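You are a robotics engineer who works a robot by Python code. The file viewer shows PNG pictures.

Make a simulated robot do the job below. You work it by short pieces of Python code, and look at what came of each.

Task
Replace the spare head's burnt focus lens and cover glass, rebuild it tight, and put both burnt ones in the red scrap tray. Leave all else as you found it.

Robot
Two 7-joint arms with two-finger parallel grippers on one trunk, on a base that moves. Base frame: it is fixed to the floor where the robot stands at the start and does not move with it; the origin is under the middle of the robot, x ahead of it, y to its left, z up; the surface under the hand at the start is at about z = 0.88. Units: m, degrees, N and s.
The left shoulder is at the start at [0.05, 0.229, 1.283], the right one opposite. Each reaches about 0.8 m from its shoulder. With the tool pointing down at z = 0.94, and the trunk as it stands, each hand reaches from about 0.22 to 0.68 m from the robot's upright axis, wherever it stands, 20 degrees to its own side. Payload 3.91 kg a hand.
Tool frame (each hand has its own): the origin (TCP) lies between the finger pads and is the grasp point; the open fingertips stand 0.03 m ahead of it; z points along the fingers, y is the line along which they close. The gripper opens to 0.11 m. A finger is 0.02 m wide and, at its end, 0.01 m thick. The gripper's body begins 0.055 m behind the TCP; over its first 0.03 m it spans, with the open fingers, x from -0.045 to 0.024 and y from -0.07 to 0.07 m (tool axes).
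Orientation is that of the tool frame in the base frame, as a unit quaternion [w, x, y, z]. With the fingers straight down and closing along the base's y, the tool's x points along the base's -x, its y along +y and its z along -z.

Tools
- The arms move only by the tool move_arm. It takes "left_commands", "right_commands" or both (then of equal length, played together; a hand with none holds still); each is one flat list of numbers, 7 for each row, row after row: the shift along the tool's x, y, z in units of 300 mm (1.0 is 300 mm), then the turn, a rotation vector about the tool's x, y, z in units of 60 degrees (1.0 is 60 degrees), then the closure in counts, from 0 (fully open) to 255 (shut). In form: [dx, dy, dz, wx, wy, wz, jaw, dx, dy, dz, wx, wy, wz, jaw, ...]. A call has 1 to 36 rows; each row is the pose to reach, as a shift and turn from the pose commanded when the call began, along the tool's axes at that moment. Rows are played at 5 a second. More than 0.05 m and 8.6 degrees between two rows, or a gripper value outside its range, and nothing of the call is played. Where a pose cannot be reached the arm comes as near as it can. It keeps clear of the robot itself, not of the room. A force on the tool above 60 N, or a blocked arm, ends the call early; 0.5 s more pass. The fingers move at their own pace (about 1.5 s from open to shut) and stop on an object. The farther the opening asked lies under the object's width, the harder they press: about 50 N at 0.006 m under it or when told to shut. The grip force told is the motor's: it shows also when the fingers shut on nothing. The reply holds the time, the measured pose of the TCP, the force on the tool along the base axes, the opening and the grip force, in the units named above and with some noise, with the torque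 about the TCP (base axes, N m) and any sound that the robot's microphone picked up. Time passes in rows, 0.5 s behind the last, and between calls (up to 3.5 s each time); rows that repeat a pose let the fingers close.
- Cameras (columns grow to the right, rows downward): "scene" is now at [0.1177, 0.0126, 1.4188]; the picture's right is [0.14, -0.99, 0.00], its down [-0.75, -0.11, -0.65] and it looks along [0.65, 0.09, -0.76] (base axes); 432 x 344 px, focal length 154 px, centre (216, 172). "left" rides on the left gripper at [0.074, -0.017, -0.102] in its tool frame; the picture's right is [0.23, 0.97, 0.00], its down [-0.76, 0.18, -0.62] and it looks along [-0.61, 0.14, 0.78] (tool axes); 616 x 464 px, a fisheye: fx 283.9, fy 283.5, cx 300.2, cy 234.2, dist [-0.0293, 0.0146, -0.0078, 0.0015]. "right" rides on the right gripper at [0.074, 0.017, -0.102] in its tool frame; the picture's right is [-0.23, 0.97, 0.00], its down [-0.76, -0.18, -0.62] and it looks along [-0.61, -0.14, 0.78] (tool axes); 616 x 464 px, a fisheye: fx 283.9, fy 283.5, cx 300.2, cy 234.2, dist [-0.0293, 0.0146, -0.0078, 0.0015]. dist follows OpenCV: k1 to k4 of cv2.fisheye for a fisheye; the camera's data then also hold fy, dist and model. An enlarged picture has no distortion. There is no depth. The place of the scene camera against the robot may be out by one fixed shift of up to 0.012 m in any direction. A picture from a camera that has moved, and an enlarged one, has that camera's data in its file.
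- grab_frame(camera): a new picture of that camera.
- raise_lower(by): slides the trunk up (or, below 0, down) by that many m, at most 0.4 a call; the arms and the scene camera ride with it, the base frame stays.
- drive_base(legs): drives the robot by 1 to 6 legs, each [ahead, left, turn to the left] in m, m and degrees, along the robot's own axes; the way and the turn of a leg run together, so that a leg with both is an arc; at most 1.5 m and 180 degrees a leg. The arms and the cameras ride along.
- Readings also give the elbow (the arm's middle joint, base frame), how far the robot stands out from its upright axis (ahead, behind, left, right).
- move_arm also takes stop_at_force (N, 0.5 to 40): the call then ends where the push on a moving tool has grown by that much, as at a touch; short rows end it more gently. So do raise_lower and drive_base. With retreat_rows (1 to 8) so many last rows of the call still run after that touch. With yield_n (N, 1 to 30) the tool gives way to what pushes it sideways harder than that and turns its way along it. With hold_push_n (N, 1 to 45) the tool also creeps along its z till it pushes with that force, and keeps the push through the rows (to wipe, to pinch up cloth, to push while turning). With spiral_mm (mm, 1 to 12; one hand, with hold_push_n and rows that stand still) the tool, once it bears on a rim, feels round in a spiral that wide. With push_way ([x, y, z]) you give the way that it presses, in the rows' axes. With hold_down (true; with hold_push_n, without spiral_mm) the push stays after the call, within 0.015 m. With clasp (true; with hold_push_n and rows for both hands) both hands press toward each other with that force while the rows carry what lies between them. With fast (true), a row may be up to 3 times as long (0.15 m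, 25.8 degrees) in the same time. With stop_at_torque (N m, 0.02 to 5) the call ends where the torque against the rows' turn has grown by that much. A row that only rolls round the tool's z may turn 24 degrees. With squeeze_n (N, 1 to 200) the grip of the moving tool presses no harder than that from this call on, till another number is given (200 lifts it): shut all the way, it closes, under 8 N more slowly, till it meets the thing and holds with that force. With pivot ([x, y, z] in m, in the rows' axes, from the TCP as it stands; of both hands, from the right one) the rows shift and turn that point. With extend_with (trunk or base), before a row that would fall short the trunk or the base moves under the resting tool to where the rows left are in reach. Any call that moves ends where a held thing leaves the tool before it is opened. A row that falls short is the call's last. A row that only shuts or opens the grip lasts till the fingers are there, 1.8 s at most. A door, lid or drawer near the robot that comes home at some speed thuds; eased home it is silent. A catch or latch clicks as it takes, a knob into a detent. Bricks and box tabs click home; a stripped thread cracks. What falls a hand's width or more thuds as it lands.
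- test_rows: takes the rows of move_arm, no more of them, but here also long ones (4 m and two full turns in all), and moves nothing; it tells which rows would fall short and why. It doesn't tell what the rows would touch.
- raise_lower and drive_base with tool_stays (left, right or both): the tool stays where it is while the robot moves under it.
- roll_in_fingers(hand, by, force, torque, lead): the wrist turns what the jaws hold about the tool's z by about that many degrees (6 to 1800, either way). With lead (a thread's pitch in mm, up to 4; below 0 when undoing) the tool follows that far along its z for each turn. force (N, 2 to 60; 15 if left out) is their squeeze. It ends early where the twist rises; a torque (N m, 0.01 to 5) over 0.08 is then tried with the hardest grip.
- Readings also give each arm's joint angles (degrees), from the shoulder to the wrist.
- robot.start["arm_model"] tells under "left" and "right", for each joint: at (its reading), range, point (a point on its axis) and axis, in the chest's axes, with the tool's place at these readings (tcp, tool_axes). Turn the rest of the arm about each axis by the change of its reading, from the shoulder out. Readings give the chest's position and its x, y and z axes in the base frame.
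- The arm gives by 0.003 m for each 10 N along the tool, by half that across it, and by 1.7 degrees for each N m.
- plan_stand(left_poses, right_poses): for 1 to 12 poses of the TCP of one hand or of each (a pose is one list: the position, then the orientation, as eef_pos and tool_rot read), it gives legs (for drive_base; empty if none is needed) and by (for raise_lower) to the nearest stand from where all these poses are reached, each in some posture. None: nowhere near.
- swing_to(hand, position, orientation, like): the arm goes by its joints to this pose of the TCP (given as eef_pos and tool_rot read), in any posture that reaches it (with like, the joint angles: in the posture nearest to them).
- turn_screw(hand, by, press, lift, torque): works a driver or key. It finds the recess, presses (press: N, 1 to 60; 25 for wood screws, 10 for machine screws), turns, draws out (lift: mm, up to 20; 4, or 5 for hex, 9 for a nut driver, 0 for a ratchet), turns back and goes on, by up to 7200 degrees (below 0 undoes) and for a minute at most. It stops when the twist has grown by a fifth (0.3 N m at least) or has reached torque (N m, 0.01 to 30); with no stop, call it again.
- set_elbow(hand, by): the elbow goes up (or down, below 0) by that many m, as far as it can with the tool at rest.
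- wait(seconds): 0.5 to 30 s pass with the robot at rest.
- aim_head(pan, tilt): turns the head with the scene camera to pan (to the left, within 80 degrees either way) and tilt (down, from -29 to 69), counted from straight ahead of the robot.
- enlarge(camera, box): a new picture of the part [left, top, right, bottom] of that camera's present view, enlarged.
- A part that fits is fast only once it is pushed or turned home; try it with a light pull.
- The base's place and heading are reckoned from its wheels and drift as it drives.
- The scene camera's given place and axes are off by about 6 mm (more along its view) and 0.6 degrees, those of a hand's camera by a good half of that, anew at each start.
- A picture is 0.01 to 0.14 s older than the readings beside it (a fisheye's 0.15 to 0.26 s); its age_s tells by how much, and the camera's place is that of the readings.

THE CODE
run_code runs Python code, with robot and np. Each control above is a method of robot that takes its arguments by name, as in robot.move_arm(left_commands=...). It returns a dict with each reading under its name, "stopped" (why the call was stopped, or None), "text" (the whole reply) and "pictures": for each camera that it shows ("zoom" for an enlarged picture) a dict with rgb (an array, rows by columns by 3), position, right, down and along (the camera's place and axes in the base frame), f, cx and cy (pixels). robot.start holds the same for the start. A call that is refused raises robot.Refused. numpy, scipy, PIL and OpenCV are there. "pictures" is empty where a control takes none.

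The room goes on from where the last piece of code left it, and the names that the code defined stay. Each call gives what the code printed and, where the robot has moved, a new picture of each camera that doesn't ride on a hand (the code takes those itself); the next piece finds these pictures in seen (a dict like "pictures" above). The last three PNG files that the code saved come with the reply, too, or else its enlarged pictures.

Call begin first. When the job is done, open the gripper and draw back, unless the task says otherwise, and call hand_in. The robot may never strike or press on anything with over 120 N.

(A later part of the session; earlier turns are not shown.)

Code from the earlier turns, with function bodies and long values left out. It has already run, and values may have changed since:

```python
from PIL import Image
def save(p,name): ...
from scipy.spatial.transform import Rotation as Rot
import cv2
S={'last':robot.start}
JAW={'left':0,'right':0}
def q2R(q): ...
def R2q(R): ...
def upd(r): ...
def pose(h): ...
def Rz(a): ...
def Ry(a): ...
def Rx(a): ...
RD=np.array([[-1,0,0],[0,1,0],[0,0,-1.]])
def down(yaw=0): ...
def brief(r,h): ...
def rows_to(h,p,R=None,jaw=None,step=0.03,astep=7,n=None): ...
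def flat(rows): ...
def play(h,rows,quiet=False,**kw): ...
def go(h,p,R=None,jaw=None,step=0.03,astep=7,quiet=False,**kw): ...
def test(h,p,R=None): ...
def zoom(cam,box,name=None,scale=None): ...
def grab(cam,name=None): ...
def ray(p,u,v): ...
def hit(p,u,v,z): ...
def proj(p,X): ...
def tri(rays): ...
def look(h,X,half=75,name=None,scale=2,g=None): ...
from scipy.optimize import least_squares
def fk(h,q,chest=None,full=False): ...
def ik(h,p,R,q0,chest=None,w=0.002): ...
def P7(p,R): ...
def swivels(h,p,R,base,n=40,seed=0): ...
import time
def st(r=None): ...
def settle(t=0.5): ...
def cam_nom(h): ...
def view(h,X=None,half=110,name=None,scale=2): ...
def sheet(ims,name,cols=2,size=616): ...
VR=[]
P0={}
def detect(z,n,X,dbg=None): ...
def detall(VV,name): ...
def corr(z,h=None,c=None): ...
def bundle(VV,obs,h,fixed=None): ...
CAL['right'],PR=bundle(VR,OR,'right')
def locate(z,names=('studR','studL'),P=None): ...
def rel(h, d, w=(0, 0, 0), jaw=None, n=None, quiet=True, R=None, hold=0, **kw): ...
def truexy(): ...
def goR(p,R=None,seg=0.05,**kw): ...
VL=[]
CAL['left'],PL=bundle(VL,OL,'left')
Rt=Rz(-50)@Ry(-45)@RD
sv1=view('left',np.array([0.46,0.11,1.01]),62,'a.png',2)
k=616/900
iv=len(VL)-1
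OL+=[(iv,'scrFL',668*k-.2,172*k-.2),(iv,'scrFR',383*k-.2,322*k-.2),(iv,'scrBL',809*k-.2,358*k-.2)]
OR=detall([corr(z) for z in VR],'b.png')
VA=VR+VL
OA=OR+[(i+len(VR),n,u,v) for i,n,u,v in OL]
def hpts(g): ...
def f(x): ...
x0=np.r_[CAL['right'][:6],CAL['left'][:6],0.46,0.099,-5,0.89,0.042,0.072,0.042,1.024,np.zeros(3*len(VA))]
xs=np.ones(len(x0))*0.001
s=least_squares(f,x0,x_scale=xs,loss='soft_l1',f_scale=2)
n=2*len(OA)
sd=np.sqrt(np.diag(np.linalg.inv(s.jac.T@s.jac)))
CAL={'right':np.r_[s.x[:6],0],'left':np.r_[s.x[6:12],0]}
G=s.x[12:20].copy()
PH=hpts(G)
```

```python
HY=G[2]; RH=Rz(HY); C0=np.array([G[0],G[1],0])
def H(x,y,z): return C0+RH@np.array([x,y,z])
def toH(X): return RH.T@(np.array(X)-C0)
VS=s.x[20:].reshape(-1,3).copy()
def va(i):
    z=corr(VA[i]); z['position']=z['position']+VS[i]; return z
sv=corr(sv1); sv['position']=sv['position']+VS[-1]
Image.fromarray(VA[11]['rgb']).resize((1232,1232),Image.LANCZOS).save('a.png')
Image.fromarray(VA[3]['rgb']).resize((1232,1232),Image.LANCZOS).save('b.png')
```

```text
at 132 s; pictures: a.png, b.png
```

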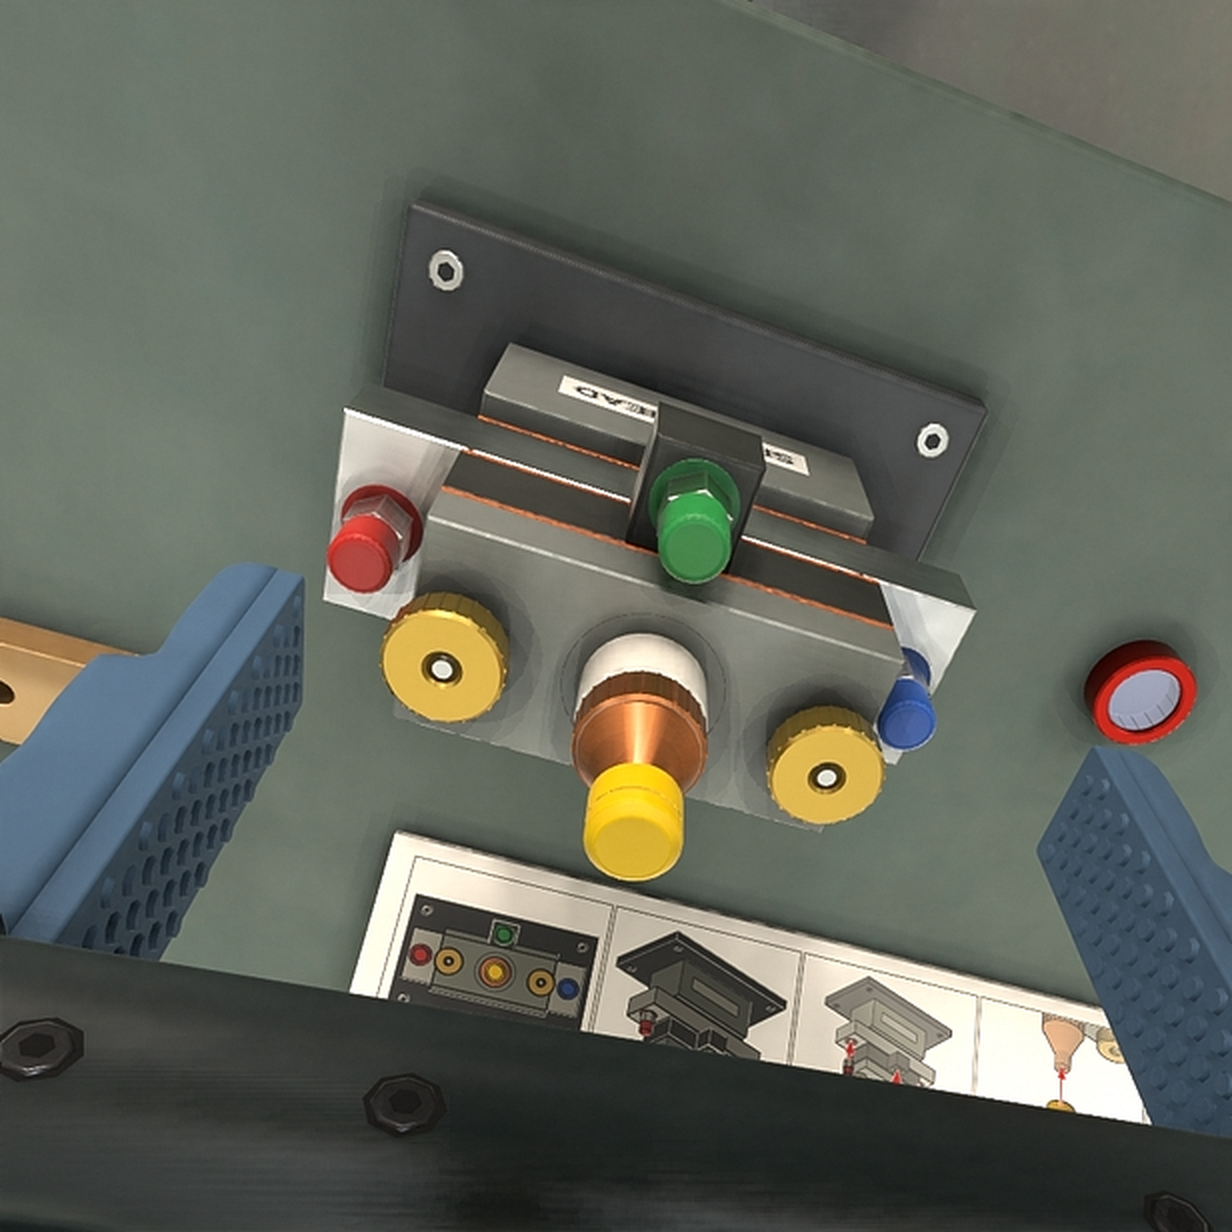

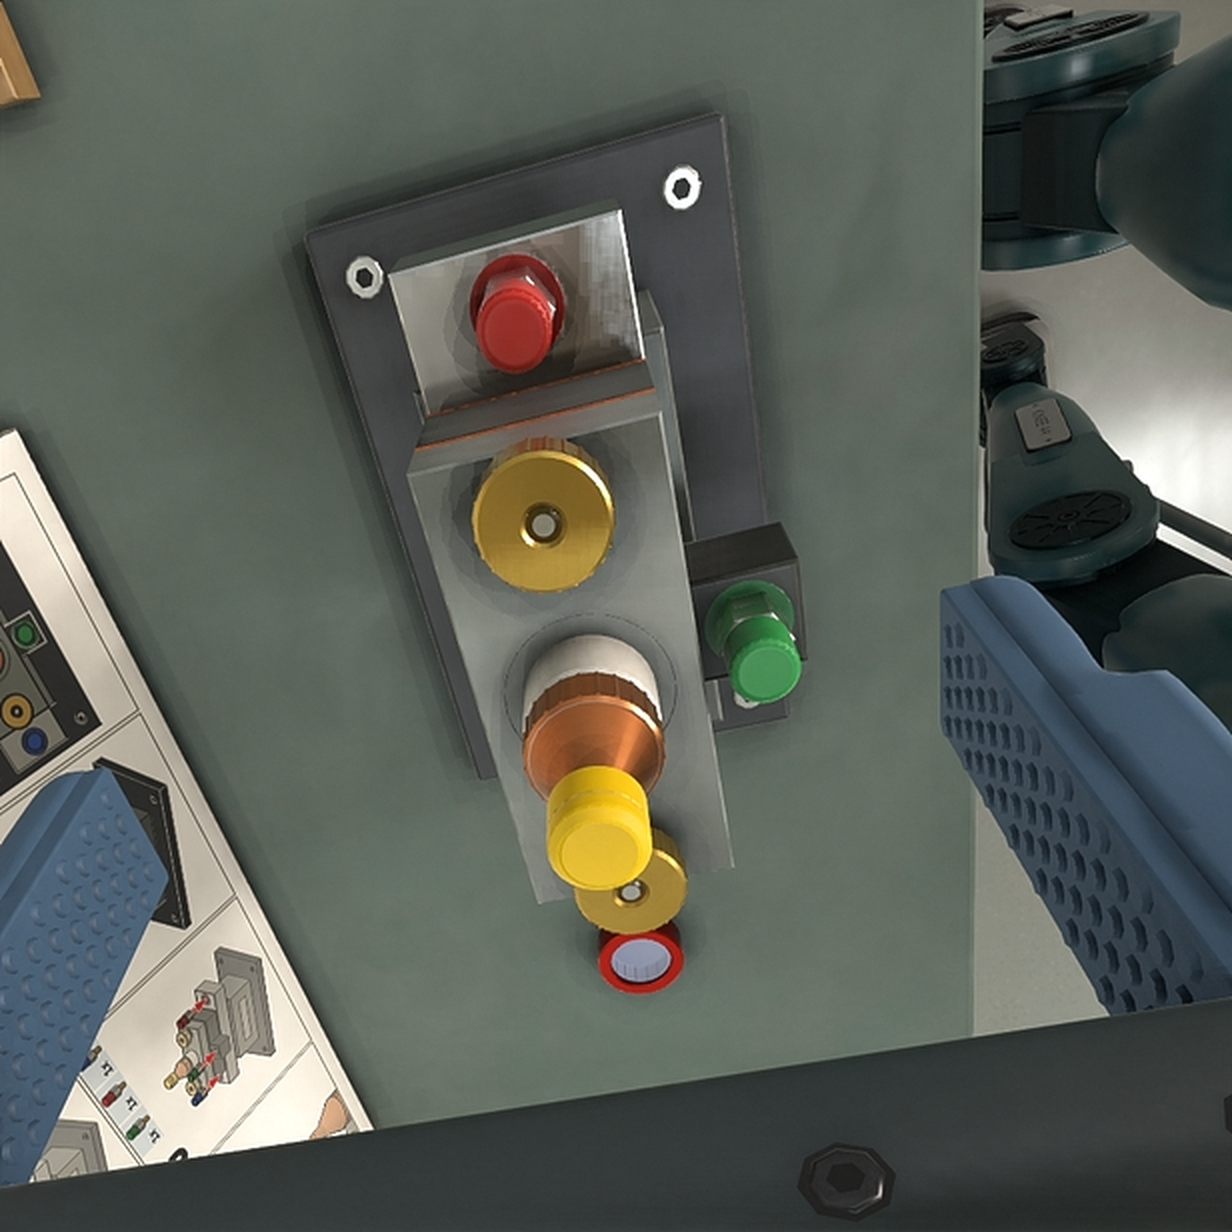

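```python
A,B=va(11),va(3)
def T(*o):
    X,e=tri([ray(z,u/2-.25,v/2-.25) for z,u,v in o]); return toH(X),e
print('top FL',T((A,902,662),(B,734,867),(sv,848,549)))
print('top FR',T((A,430,516),(B,661,413)))
print('top BL',T((A,822,831),(B,538,904),(sv,1200,709)))
print('top BR',T((A,394,717),(B,408,474)))
print('cap',T((A,631,842),(B,598,850)))
print('green',T((A,694,551),(B,765,672),(sv,358,601)))
print('redfit',T((A,359,563),(B,513,340)))
print('redlens',tri([ray(A,1146/2,700/2),ray(B,641/2,960/2)]))
print('lug',T((A,764,459),(B,806,658)),T((A,659,436),(B,797,558)))
def zat(z,u,v,P):
    o,d=ray(z,u/2-.25,v/2-.25); t=np.dot(P[:2]-o[:2],d[:2])/np.dot(d[:2],d[:2]); X=o+t*d; return round(X[2],4),round(np.linalg.norm(X[:2]-P[:2])*1000,1)
c=T((A,902,662),(B,734,867),(sv,848,549))[0]; P=H(*c)
for n,u,v in [('top',848,549),('plate bottom',882,372),('block top',885,347),('block bottom',937,77),('p3 top',941,52)]: print(n,zat(sv,u,v,P))
for n,u,v in [('nut top',924,800),('knurl side top L',785,765),('knurl side top R',1073,818),('knurl bottom L',795,678),('knurl bottom R',1082,733),('washer top L',864,635),('washer R',1038,672)]: print(n,zat(sv,u,v,PH['studL']))
```

```text
top FL (array([-0.0236,  0.0512,  1.0104]), [0.17, 0.17, 0.07])
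top FR (array([-0.0235, -0.051 ,  1.0099]), [0.18, 0.18])
top BL (array([0.0234, 0.0518, 1.0104]), [0.45, 0.41, 0.2])
top BR (array([ 0.0239, -0.0511,  1.0099]), [0.43, 0.43])
cap (array([0.0003, 0.0001, 1.0665]), [0.11, 0.11])
green (array([-0.0348,  0.0005,  1.0163]), [0.48, 0.93, 1.39])
redfit (array([ 0.0002, -0.0658,  0.9912]), [0.6, 0.6])
redlens (array([0.488 , 0.2763, 0.891 ]), [0.19, 0.19])
lug (array([-0.048 ,  0.0118,  0.9901]), [0.77, 0.77]) (array([-0.0471, -0.0115,  0.9922]), [0.43, 0.43])
top (np.float64(1.0103), np.float64(0.0))
plate bottom (np.float64(0.9954), np.float64(0.1))
block top (np.float64(0.9933), np.float64(0.0))
block bottom (np.float64(0.97), np.float64(0.1))
p3 top (np.float64(0.9679), np.float64(0.0))
nut top (np.float64(1.0255), np.float64(0.3))
knurl side top L (np.float64(1.0248), np.float64(12.9))
knurl side top R (np.float64(1.0247), np.float64(13.0))
knurl bottom L (np.float64(1.017), np.float64(13.4))
knurl bottom R (np.float64(1.017), np.float64(12.5))
washer top L (np.float64(1.0119), np.float64(8.2))
washer R (np.float64(1.0122), np.float64(7.6))
at 132 s; pictures: none, as the robot has not moved
```

```python
go('left',[0.415,0.225,1.10],Rt,quiet=True)
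go('left',[0.45,0.24,1.13],down(85+0.3),quiet=True); st()
def yaw(h):
    R=pose(h)[1]; return np.degrees(np.arctan2(-R[0,1],R[1,1]))
print(yaw('left'))
for by in [-60,-180]:
    t=time.time()
    try:
        r=upd(robot.roll_in_fingers(hand='left',by=by,force=15,lead=-1)); brief(r,'left'); print(yaw('left'),time.time()-t)
    except robot.Refused as e: print('refused',e)
```

```text
base [0.1269, 0.2505, 0.4] chest [0.1289, 0.2503, 1.2753] out [0.575, 0.295, 0.339, 0.532] stop None
  left [0.4506, 0.2378, 1.1287] elb [0.4809, 0.5334, 1.2844] [91.3, 13.6, -82.9, 113.9, -85.9, 96.3, 5.1]
  right [0.6606, -0.16, 0.9997] elb [0.3846, -0.211, 1.2963] [99.4, 52.1, -123.5, 71.1, 104.7, -67.3, 20.1]
84.89419351029603
left t 145.6 p [0.4505, 0.2379, 1.1287] z [-0.    -0.003 -1.   ] y [-0.996  0.086 -0.   ] F [-0.6, -0.5, -0.7] T [0.0, 0.02, -0.04] w 0.0 gf 9.3 stop the jaws are shut, and hold nothing
   >> fingers rolled: 0.0 | strokes: 0 | stopped: the jaws are shut, and hold nothing
85.05609799676186 6.477145433425903
left t 147.3 p [0.4505, 0.2379, 1.1287] z [-0.    -0.003 -1.   ] y [-0.996  0.086 -0.   ] F [-0.4, -0.4, -0.2] T [0.02, -0.03, -0.05] w 0.0 gf 9.5 stop the jaws are shut, and hold nothing
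   >> fingers rolled: 0.0 | strokes: 0 | stopped: the jaws are shut, and hold nothing
85.05609799676186 1.2840356826782227
at 147 s; pictures: scene
```

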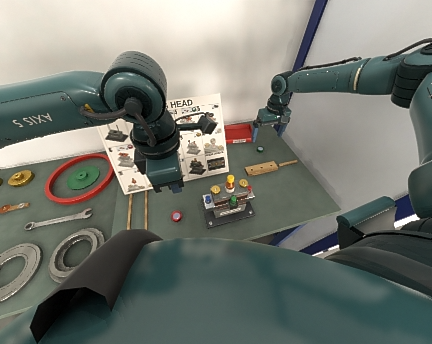

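```python
JAW['left']=255
YG=HY+90
def fine(h,p,R,tol=0.0007,it=4,**kw):
    r=go(h,p,R,quiet=True,**kw)
    for i in range(it):
        if r['stopped'] or np.linalg.norm(pose(h)[0]-p)<tol: break
        r=rel(h,0.6*(np.array(p)-pose(h)[0]))
    return r
SL=PH['studL'].copy(); SR=PH['studR'].copy()
go('left',[SL[0],SL[1],1.13],down(YG),quiet=True)
go('left',[SL[0],SL[1],1.066],down(YG))
def overlay(z,pts,name=None,scale=2,lines=(),col=(255,0,255)):
    im=cv2.resize(z['rgb'],None,fx=scale,fy=scale,interpolation=cv2.INTER_CUBIC)
    for X in pts:
        u,v=(proj(z,X)[0]+0.5)*scale-0.5; cv2.drawMarker(im,(int(round(u)),int(round(v))),col,cv2.MARKER_CROSS,14,1)
    for L in lines:
        q=((proj(z,np.array(L))+0.5)*scale-0.5)*16; cv2.polylines(im,[q.astype(np.int32)],False,col,1,cv2.LINE_AA,4)
    im=Image.fromarray(im)
    if name: im.save(name)
    return im
def circ(c,r,n=48): return [np.array(c)+[r*np.cos(a),r*np.sin(a),0] for a in np.linspace(0,2*np.pi,n)]
def tool(z,x,y,zz): return z['tp']+z['tR']@np.array([x,y,zz])
z=corr(view('left',SL+[0,0,0.01],80))
overlay(z,[SL,tool(z,0.01,0,0.03),tool(z,0,0,0.03),tool(z,0.01,0.01,0.03),tool(z,0.01,-0.01,0.03),tool(z,0.01,0,0)],'a.png',lines=[circ(SL,0.013)])
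```

```text
left t 149.8 p [0.4613, 0.1395, 1.0662] z [ 0.     0.003 -1.   ] y [-0.997  0.078  0.   ] F [0.2, -0.3, 0.1] T [0.02, 0.01, 0.0] w 0.0 gf 9.0 stop None
   >> left joints allow a turn about the tool's z of: [170.0, -170.0]
at 150 s; pictures: scene, a.png
```

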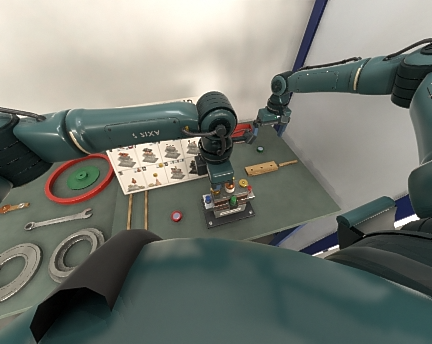

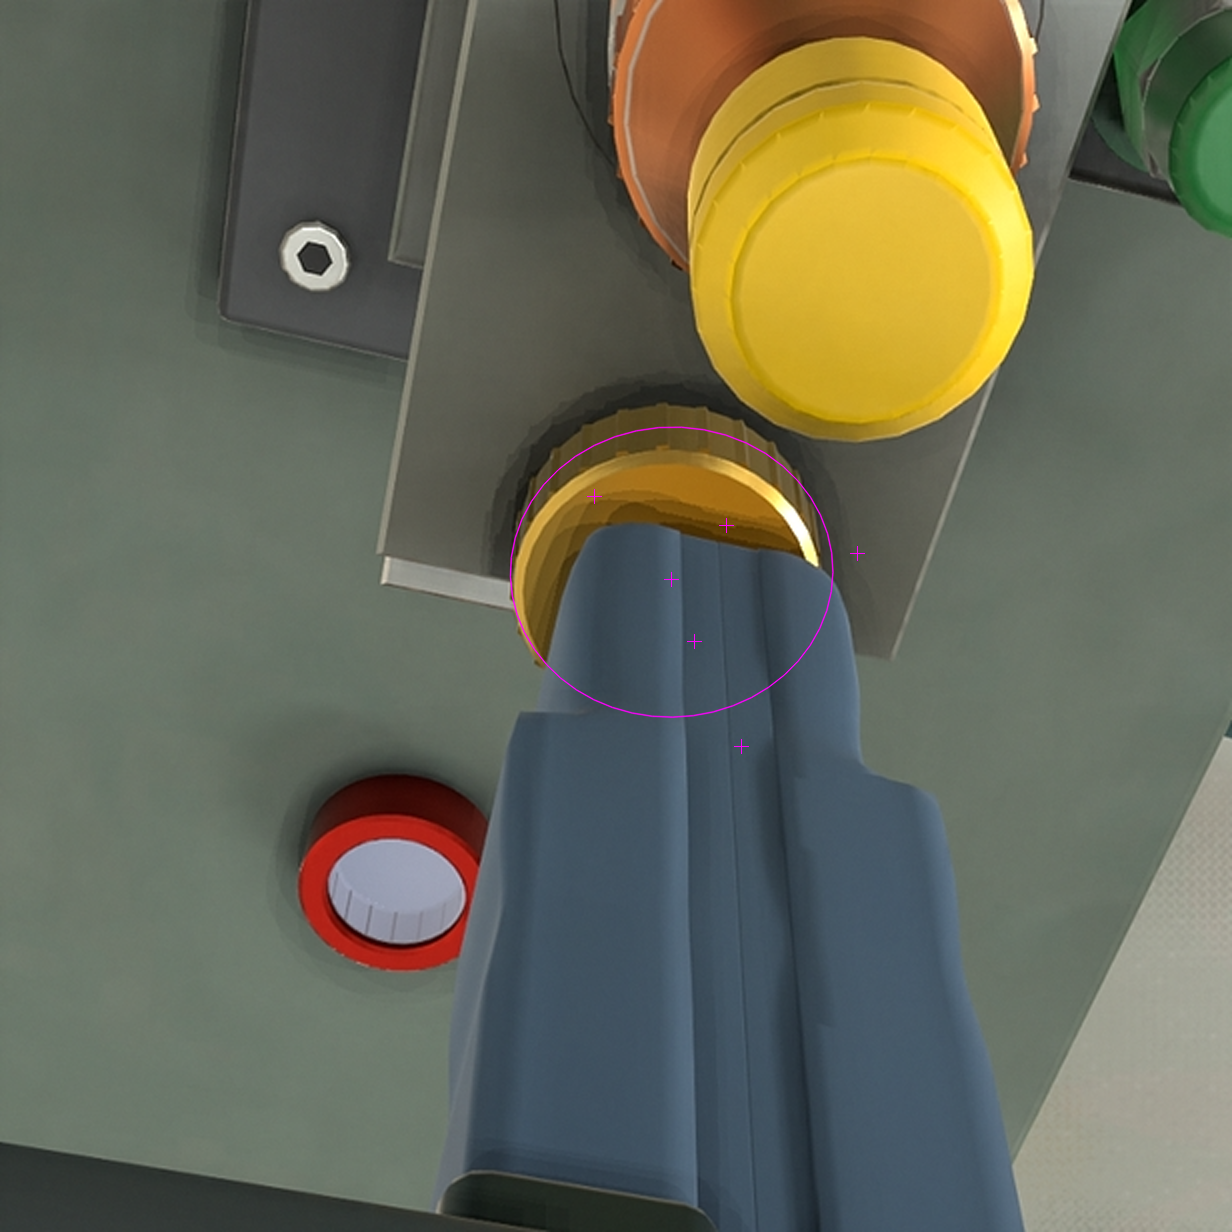

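```python
r=rel('left',[0,0,-0.016],n=16,stop_at_force=3,quiet=False)
r=settle(); brief(r,'left')
z=corr(view('left',SL+[0,0,0.0],80))
overlay(z,[SL,tool(z,0.01,0,0.03),tool(z,0,0,0.03)],'a.png',lines=[circ(SL,0.013)])
r=rel('left',[0,0,0.012],quiet=False)
```

```text
left t 153.1 p [0.4635, 0.14, 1.0584] z [ 0.     0.003 -1.   ] y [-0.997  0.078  0.   ] F [0.0, 0.2, 1.6] T [0.01, -0.01, 0.01] w 0.0 gf 9.5 stop stopped in row 12 (left hand): the force on the tool changed by as much as was asked; the commanded pose now lies on the row's line, as far along as the tool got
   >> left joints allow a turn about the tool's z of: [170.0, -170.0] | stopped in row 12 (left hand): the force on the tool changed by as much as was asked; the commanded pose now lies on the row's line, as far along as the tool got
left t 153.7 p [0.4635, 0.14, 1.0584] z [ 0.     0.003 -1.   ] y [-0.997  0.078  0.   ] F [0.1, 0.9, 0.8] T [0.04, -0.02, 0.02] w 0.0 gf 8.9 stop None
left t 154.7 p [0.4615, 0.1402, 1.0696] z [ 0.     0.003 -1.   ] y [-0.997  0.078  0.   ] F [-0.6, 0.6, -0.4] T [0.01, -0.01, 0.01] w 0.0 gf 9.1 stop None
   >> left joints allow a turn about the tool's z of: [170.0, -170.0]
at 155 s; pictures: scene, a.png
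```

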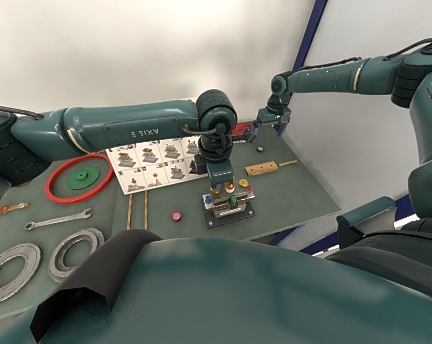

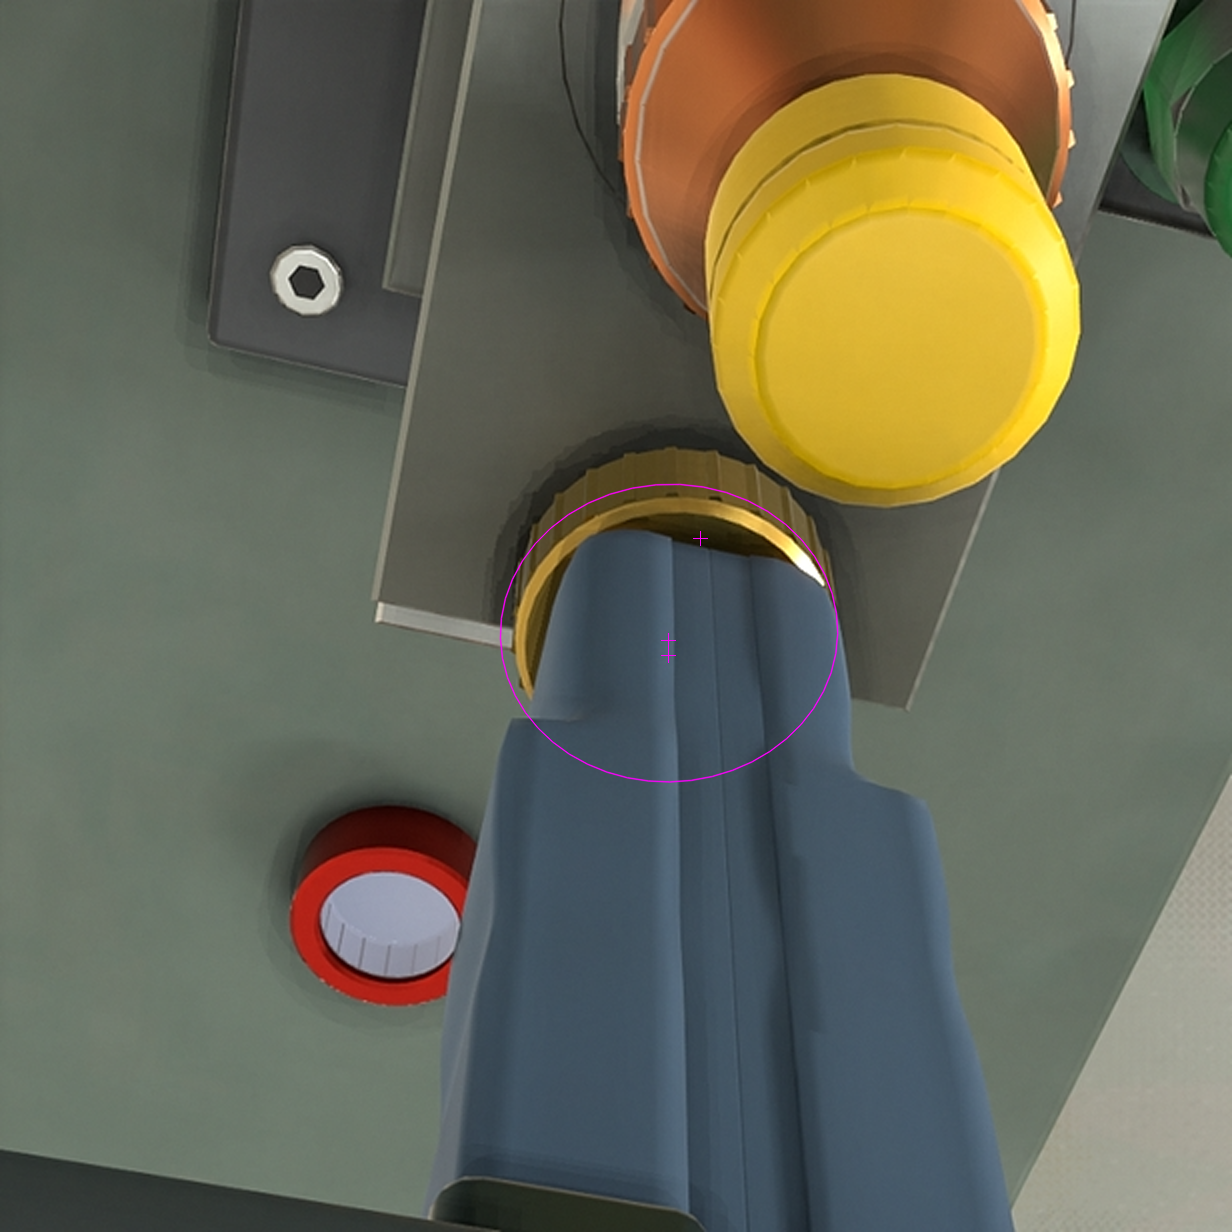

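```python
ZT=0.0324
def jw(w): return float(np.clip(255*(1-w/0.1098),0,255))
def jaw(h,w=None,c=None,hold=0,quiet=True,**kw):
    j=jw(w) if c is None else c
    return play(h,[[0,0,0,0,0,0,j]]*(1+hold),quiet,**kw)
jaw('left',0.035,squeeze_n=200,quiet=False)
HOFF={'left':np.array([0,-0.0005,0]),'right':np.array([0,0.0006,0])}
def centre(h,p,R,n=3):
    # aim the commanded pose at p: average the scatter over a few tiny moves
    go(h,p,R,quiet=True); es=[pose(h)[0]-p]; ws=[Rot.from_matrix(pose(h)[1]@R.T).as_rotvec(degrees=True)]
    for i in range(n):
        rel(h,[0,0,0.0006*(-1)**i]); es.append(pose(h)[0]-p); ws.append(Rot.from_matrix(pose(h)[1]@R.T).as_rotvec(degrees=True))
    e=np.mean(es,0); w=np.mean(ws,0); rel(h,-e,-w); print('centre err',e*1000,w,'sd',np.std(es,0)*1000)
centre('left',np.r_[SL[:2],1.066]+HOFF['left'],down(YG))
z=corr(view('left',SL,80)); print(locate(z|{'hand':'left'} if False else view('left',SL,80),('studL',),PH))
r=rel('left',[0,0,1.0475-1.066],n=6,stop_at_force=5,quiet=False)
z2=corr(view('left',SL,100))
sheet([overlay(z,[SL],lines=[circ(SL,0.013)]),overlay(z2,[SL,tool(z2,0,0,0.0215)],lines=[circ(SL,0.013)])],'a.png',2,800)
```

```text
left t 155.7 p [0.4615, 0.1399, 1.0695] z [ 0.     0.011 -1.   ] y [-0.997  0.078  0.   ] F [0.7, -0.7, 0.5] T [0.01, 0.01, 0.02] w 0.035 gf 0.0 stop None
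   >> left joints allow a turn about the tool's z of: [170.0, -170.0]
centre err [0.7696 0.866  0.175 ] [-0.1553  0.1685 -0.2771] sd [0.4975 0.45   1.0133]
None
left t 161.0 p [0.4636, 0.1403, 1.0475] z [ 0.005 -0.006 -1.   ] y [-0.997  0.078 -0.006] F [0.1, -0.3, 0.0] T [0.0, -0.02, 0.0] w 0.035 gf 0.0 stop None
   >> left joints allow a turn about the tool's z of: [170.0, -170.0]
at 162 s; pictures: scene, a.png
```

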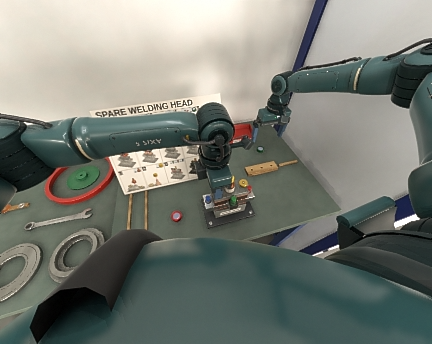

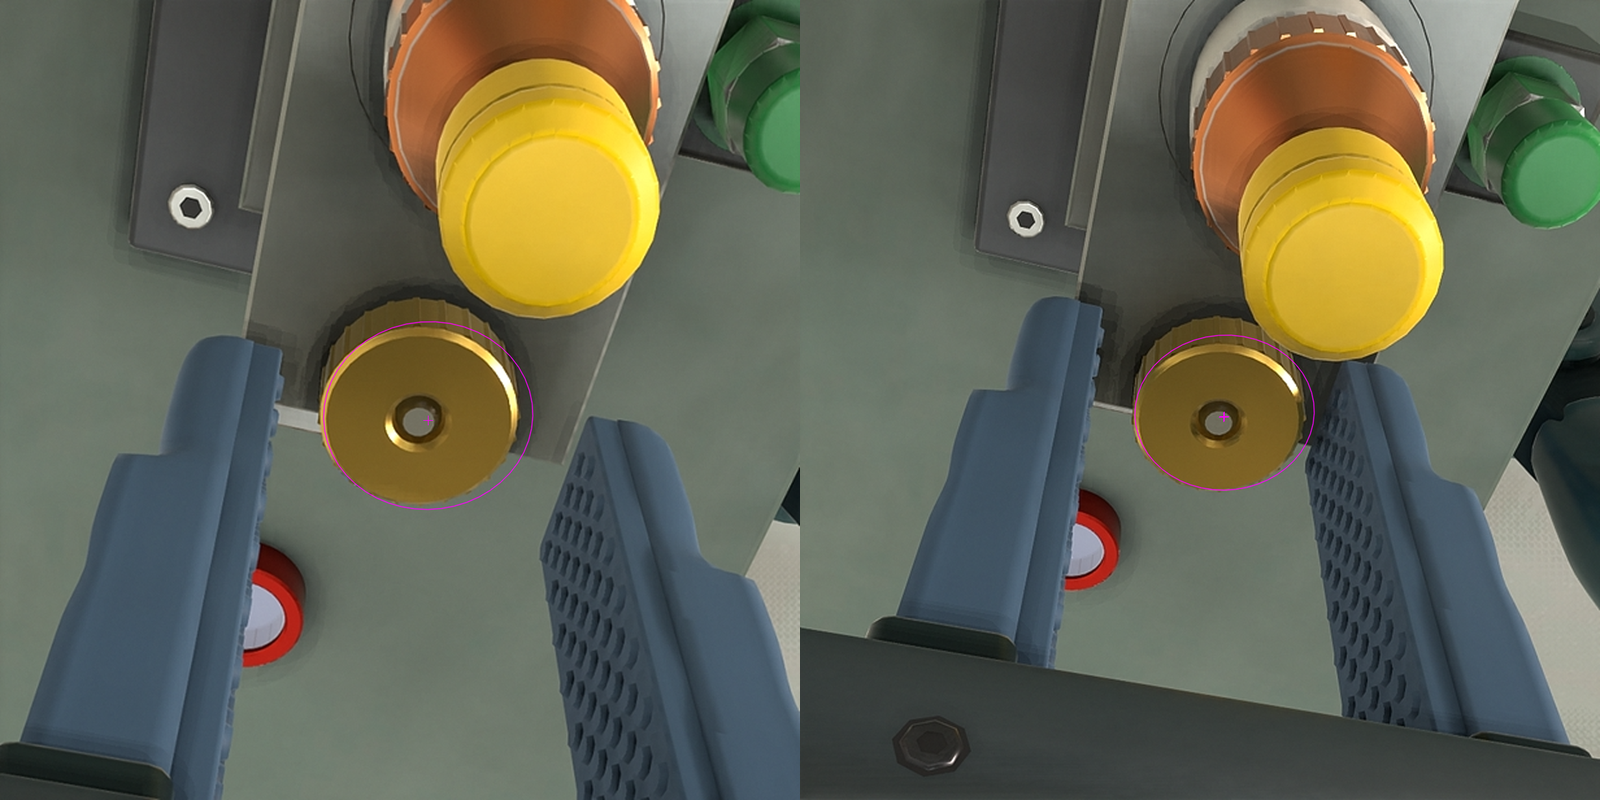

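```python
def roll(h,deg,dz=0,jaw=None,per=15,quiet=True,**kw):
    # deg>0: anticlockwise seen from above; dz>0: up
    n=max(1,int(np.ceil(abs(deg)/per))); j=JAW[h] if jaw is None else jaw
    return play(h,[[0,0,-dz*i/n/0.3,0,0,-deg*i/n/60,j] for i in range(1,n+1)],quiet,**kw)
rel('left',[0.0006,0.0002,0])
roll('left',-40,per=8,quiet=False)
jaw('left',c=255,quiet=False)
for i in range(8):
    r=roll('left',4,per=4); print(round(yaw('left'),1),r['left_ft_force'],r['left_ft_torque'],r['left_gripper_width'],r['left_finger_force'],r['stopped'],[l for l in r['text'].split('\n') if 'sound' in l or 'heard' in l])
```

```text
left t 163.2 p [0.4643, 0.1396, 1.0476] z [ 0.005 -0.002 -1.   ] y [-0.712  0.702 -0.005] F [0.4, -0.2, 1.0] T [-0.01, -0.03, -0.03] w 0.035 gf 0.0 stop None
   >> left joints allow a turn about the tool's z of: [130.0, -210.0]
left t 163.7 p [0.4628, 0.1402, 1.0472] z [ 0.003 -0.001 -1.   ] y [-0.711  0.704 -0.003] F [-1.0, 2.4, -0.3] T [-0.02, 0.05, 0.0] w 0.0232 gf 49.1 stop None
   >> left joints allow a turn about the tool's z of: [130.0, -210.0]
49.3 [-2.4, 1.4, -0.5] [0.03, -0.03, -0.08] 0.0232 50.2 None []
53.0 [-4.5, 1.3, 0.4] [-0.04, -0.03, -0.05] 0.0232 50.0 None []
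57.2 [-1.2, 1.2, -0.5] [-0.01, -0.01, -0.03] 0.0232 49.8 None []
61.1 [-2.4, 0.7, -1.0] [0.03, 0.04, -0.06] 0.0232 50.4 None []
65.3 [-3.5, -0.5, -3.4] [0.06, -0.09, -0.09] 0.0232 50.4 None []
69.2 [-2.3, 1.0, -0.2] [-0.02, -0.05, -0.07] 0.0232 49.9 None []
73.3 [-3.6, 0.6, 0.0] [-0.03, -0.03, -0.09] 0.0232 50.0 None []
77.2 [-3.4, 1.3, -0.4] [0.01, 0.04, -0.09] 0.0232 49.6 None []
at 168 s; pictures: scene
```

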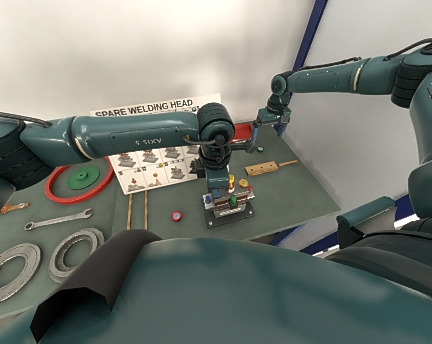

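```python
def extra(r):
    known=('t:','left_','right_','trunk travel','robot x','stands out','chest','head pan','left joints','right joints')
    return ' | '.join(l for l in r['text'].split('\n') if not l.startswith(known))
def ft(h,r=None):
    r=S['last'] if r is None else r
    print(h[0],'yaw',round(yaw(h),1),'p',r[h+'_eef_pos'],'F',r[h+'_ft_force'],'T',r[h+'_ft_torque'],'w',r[h+'_gripper_width'],r[h+'_finger_force'],extra(r))
roll('left',YG+45-yaw('left'),per=12); ft('left')
TURN={'L':85}
def unstroke(h,key,A=90,wopen=0.031,pull=0.002):
    jaw(h,wopen); r=roll(h,-A,per=22.5)
    if r['stopped']: ft(h); raise RuntimeError('stop')
    jaw(h,c=255); f0=S['last'][h+'_ft_force'][2]
    r=roll(h,A,per=18); TURN[key]+=A; ft(h)
    if r['stopped']: raise RuntimeError('stop')
    if pull:
        r=play(h,[[0,0,-pull/0.3,0,0,0,255]]*3,quiet=True); f=r[h+'_ft_force'][2]; print('   turned',TURN[key],'pull',f,'grip z',f0,extra(r))
        if f>-2.0: return True
        play(h,[[0,0,pull/0.3,0,0,0,255]],quiet=True)
    return False
for i in range(3):
    if unstroke('left','L',pull=0.003): print('free?'); break
else:
    jaw('left',0.031); roll('left',-45,per=22.5)
z2=corr(view('left',SL,70)); overlay(z2,[SL],'a.png',lines=[circ(SL,0.0125)])
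```

```text
l yaw 130.3 p [0.4628, 0.1402, 1.0474] F [-2.1, 0.9, 0.5] T [-0.02, -0.03, -0.08] w 0.0232 50.1 
l yaw 130.6 p [0.4627, 0.1409, 1.049] F [-4.3, 4.1, 2.7] T [0.12, 0.08, -0.04] w 0.0232 49.7 
   turned 175 pull -5.3 grip z 0.2 
l yaw 130.7 p [0.4634, 0.1399, 1.049] F [-2.7, 1.4, 0.5] T [0.01, 0.03, -0.07] w 0.023 49.8 
   turned 265 pull -6.1 grip z -0.5 
l yaw 130.5 p [0.463, 0.1393, 1.0471] F [-3.9, 2.9, 0.6] T [0.03, 0.0, -0.01] w 0.0234 50.0 
   turned 355 pull -6.1 grip z 0.5
at 187 s; pictures: scene, a.png
```

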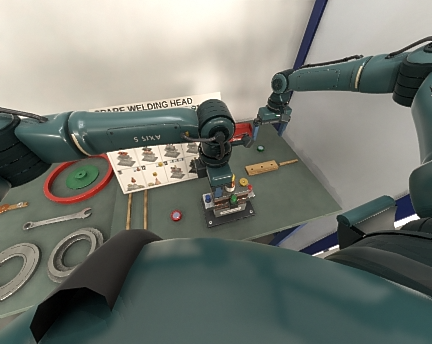

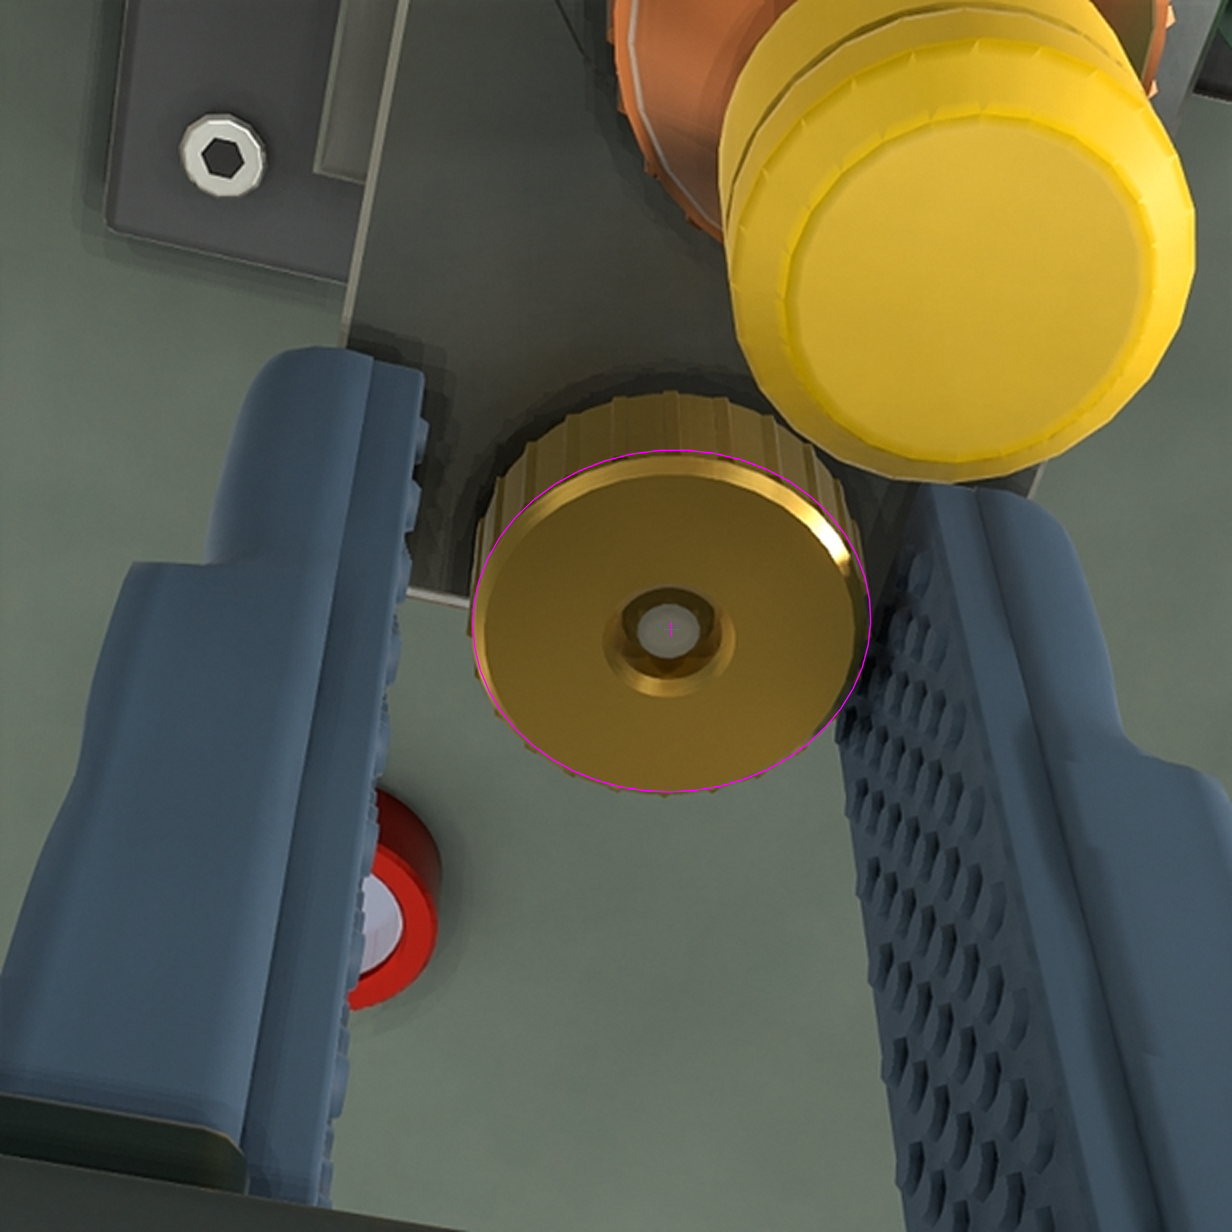

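```python
rel('left',[-0.0004,0.0002,0.0008]); roll('left',45,per=22.5)
def unstroke(h,key,A=90,wopen=0.031,pull=0.003,pitch=0.001):
    jaw(h,wopen); r=roll(h,-A,per=22.5)
    if r['stopped']: ft(h); raise RuntimeError('stop')
    jaw(h,c=255)
    r=roll(h,A,dz=pitch*A/360,per=18); TURN[key]+=A; ft(h)
    if r['stopped']: raise RuntimeError('stop')
    f0=r[h+'_ft_force'][2]
    r=play(h,[[0,0,-pull/0.3,0,0,0,255]]*3,quiet=True); f=r[h+'_ft_force'][2]; print('   turned',TURN[key],'pull',f,extra(r))
    if f>-2.5:
        r=play(h,[[0,0,-0.002/0.3,0,0,0,255]]*3,quiet=True); f=r[h+'_ft_force'][2]; print('   pull more',f)
        if f>-2.5: return True
        pull+=0.002
    play(h,[[0,0,pull/0.3,0,0,0,255]],quiet=True)
    return False
free=False
for i in range(8):
    if unstroke('left','L'): print('free?'); free=True; break
if not free: jaw('left',0.031)
roll('left',-45,per=22.5)
z2=corr(view('left',SL,70)); overlay(z2,[SL],'a.png',lines=[circ(SL,0.0125)])
```

```text
l yaw 130.6 p [0.4631, 0.1408, 1.0489] F [-1.9, 3.3, 2.2] T [-0.01, 0.04, -0.02] w 0.0231 50.6 
   turned 445 pull -4.0 
l yaw 130.1 p [0.4623, 0.1401, 1.0477] F [-4.5, 1.5, 0.7] T [0.04, -0.04, -0.02] w 0.0233 49.7 
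   turned 535 pull -8.3 
l yaw 131.1 p [0.4625, 0.142, 1.0496] F [-0.9, 1.9, -0.4] T [0.03, 0.03, -0.04] w 0.0232 49.9 
   turned 625 pull -4.2 
l yaw 130.3 p [0.4627, 0.1406, 1.0493] F [-4.0, 4.0, 2.0] T [0.22, 0.09, -0.03] w 0.0231 50.1 
   turned 715 pull -4.9 
l yaw 130.6 p [0.4628, 0.1395, 1.0502] F [-2.7, 0.7, -0.4] T [0.13, -0.06, 0.0] w 0.0231 50.3 
   turned 805 pull -8.6 
l yaw 130.7 p [0.4621, 0.1415, 1.0492] F [-2.4, 1.6, 0.3] T [-0.06, 0.03, -0.04] w 0.0232 50.3 
   turned 895 pull -6.8 
l yaw 131.1 p [0.4621, 0.1392, 1.0505] F [-2.5, 0.6, -0.1] T [0.0, 0.0, -0.03] w 0.0233 50.0 
   turned 985 pull -7.5 
l yaw 130.7 p [0.4634, 0.1396, 1.05] F [-2.6, 1.0, 0.0] T [-0.07, 0.0, -0.01] w 0.023 50.2 
   turned 1075 pull -4.3
at 231 s; pictures: scene, a.png
```

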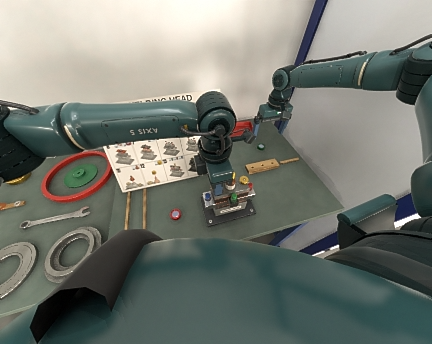

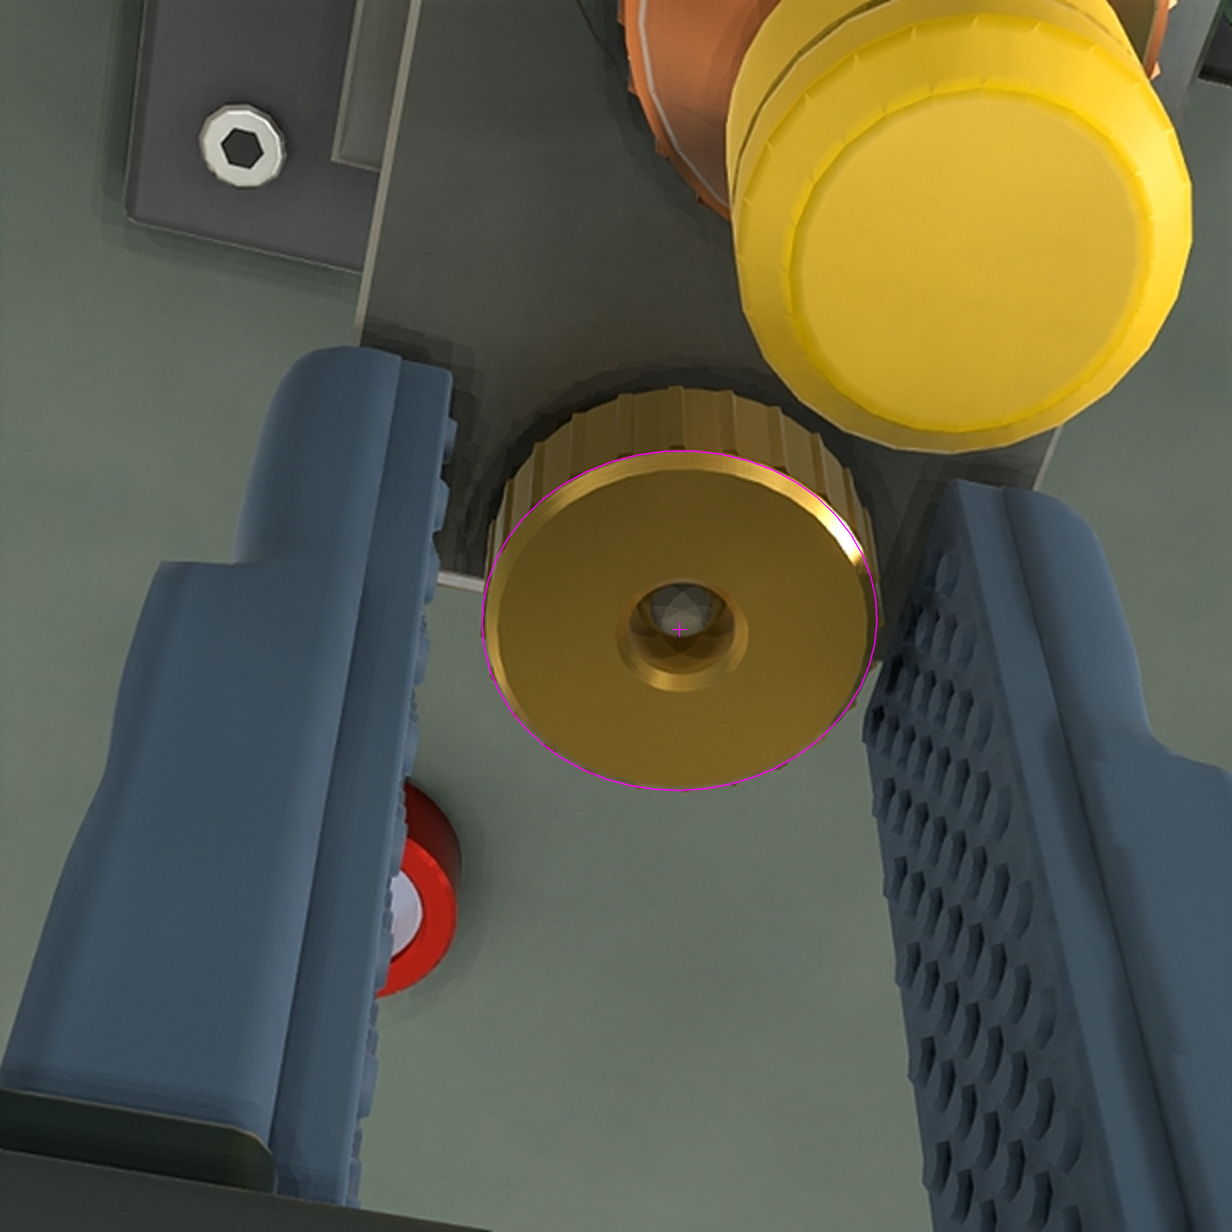

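```python
st()
rel('left',[-0.0004,0.0003,0.0]); roll('left',45,per=22.5)
def unscrew(h,key,N):
    for i in range(N):
        if unstroke(h,key): print('free?'); return True
    return False
free=unscrew('left','L',16)
if not free: jaw('left',0.031)
roll('left',-45,per=22.5)
z2=corr(view('left',SL,70)); overlay(z2,[SL],'a.png',lines=[circ(SL,0.0125)]); st()
```

```text
base [0.1269, 0.2505, 0.4] chest [0.127, 0.2489, 1.261] out [0.575, 0.295, 0.295, 0.534] stop None
  left [0.4639, 0.1388, 1.0492] elb [0.4858, 0.441, 1.2565] [89.1, -3.9, -92.9, 94.5, -91.3, 87.1, 3.7]
  right [0.6608, -0.1603, 0.9991] elb [0.3815, -0.2136, 1.2917] [101.5, 52.6, -123.6, 71.9, 104.9, -69.1, 20.3]
l yaw 131.0 p [0.464, 0.1406, 1.0497] F [-2.1, -2.9, 0.2] T [0.01, 0.0, 0.0] w 0.0233 50.5 
   turned 1165 pull -5.7 
l yaw 130.7 p [0.4613, 0.1406, 1.0503] F [-2.7, 1.6, 0.1] T [-0.01, 0.0, -0.02] w 0.0232 50.0 
   turned 1255 pull -7.0 
l yaw 131.1 p [0.4628, 0.1394, 1.0515] F [-0.2, 0.4, 3.6] T [0.01, 0.02, 0.02] w 0.0231 49.7 
   turned 1345 pull -6.6 
l yaw 130.7 p [0.4623, 0.1402, 1.0512] F [-3.0, 0.6, 0.7] T [0.02, 0.01, -0.03] w 0.0232 50.1 
   turned 1435 pull -8.0 
l yaw 130.8 p [0.4628, 0.1409, 1.0513] F [-2.4, 0.8, 0.5] T [0.04, 0.07, 0.01] w 0.0231 49.9 
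   turned 1525 pull -0.6 
   pull more -0.4
free?
base [0.1269, 0.2504, 0.4] chest [0.1292, 0.2491, 1.2614] out [0.575, 0.295, 0.295, 0.534] stop None
  left [0.4637, 0.1391, 1.0563] elb [0.4855, 0.4406, 1.2632] [90.5, -4.0, -93.0, 94.5, -89.9, 86.9, 3.8]
  right [0.6612, -0.1598, 0.9986] elb [0.3815, -0.2136, 1.2917] [101.5, 52.6, -123.6, 71.9, 104.9, -69.1, 20.3]
at 259 s; pictures: scene, a.png
```

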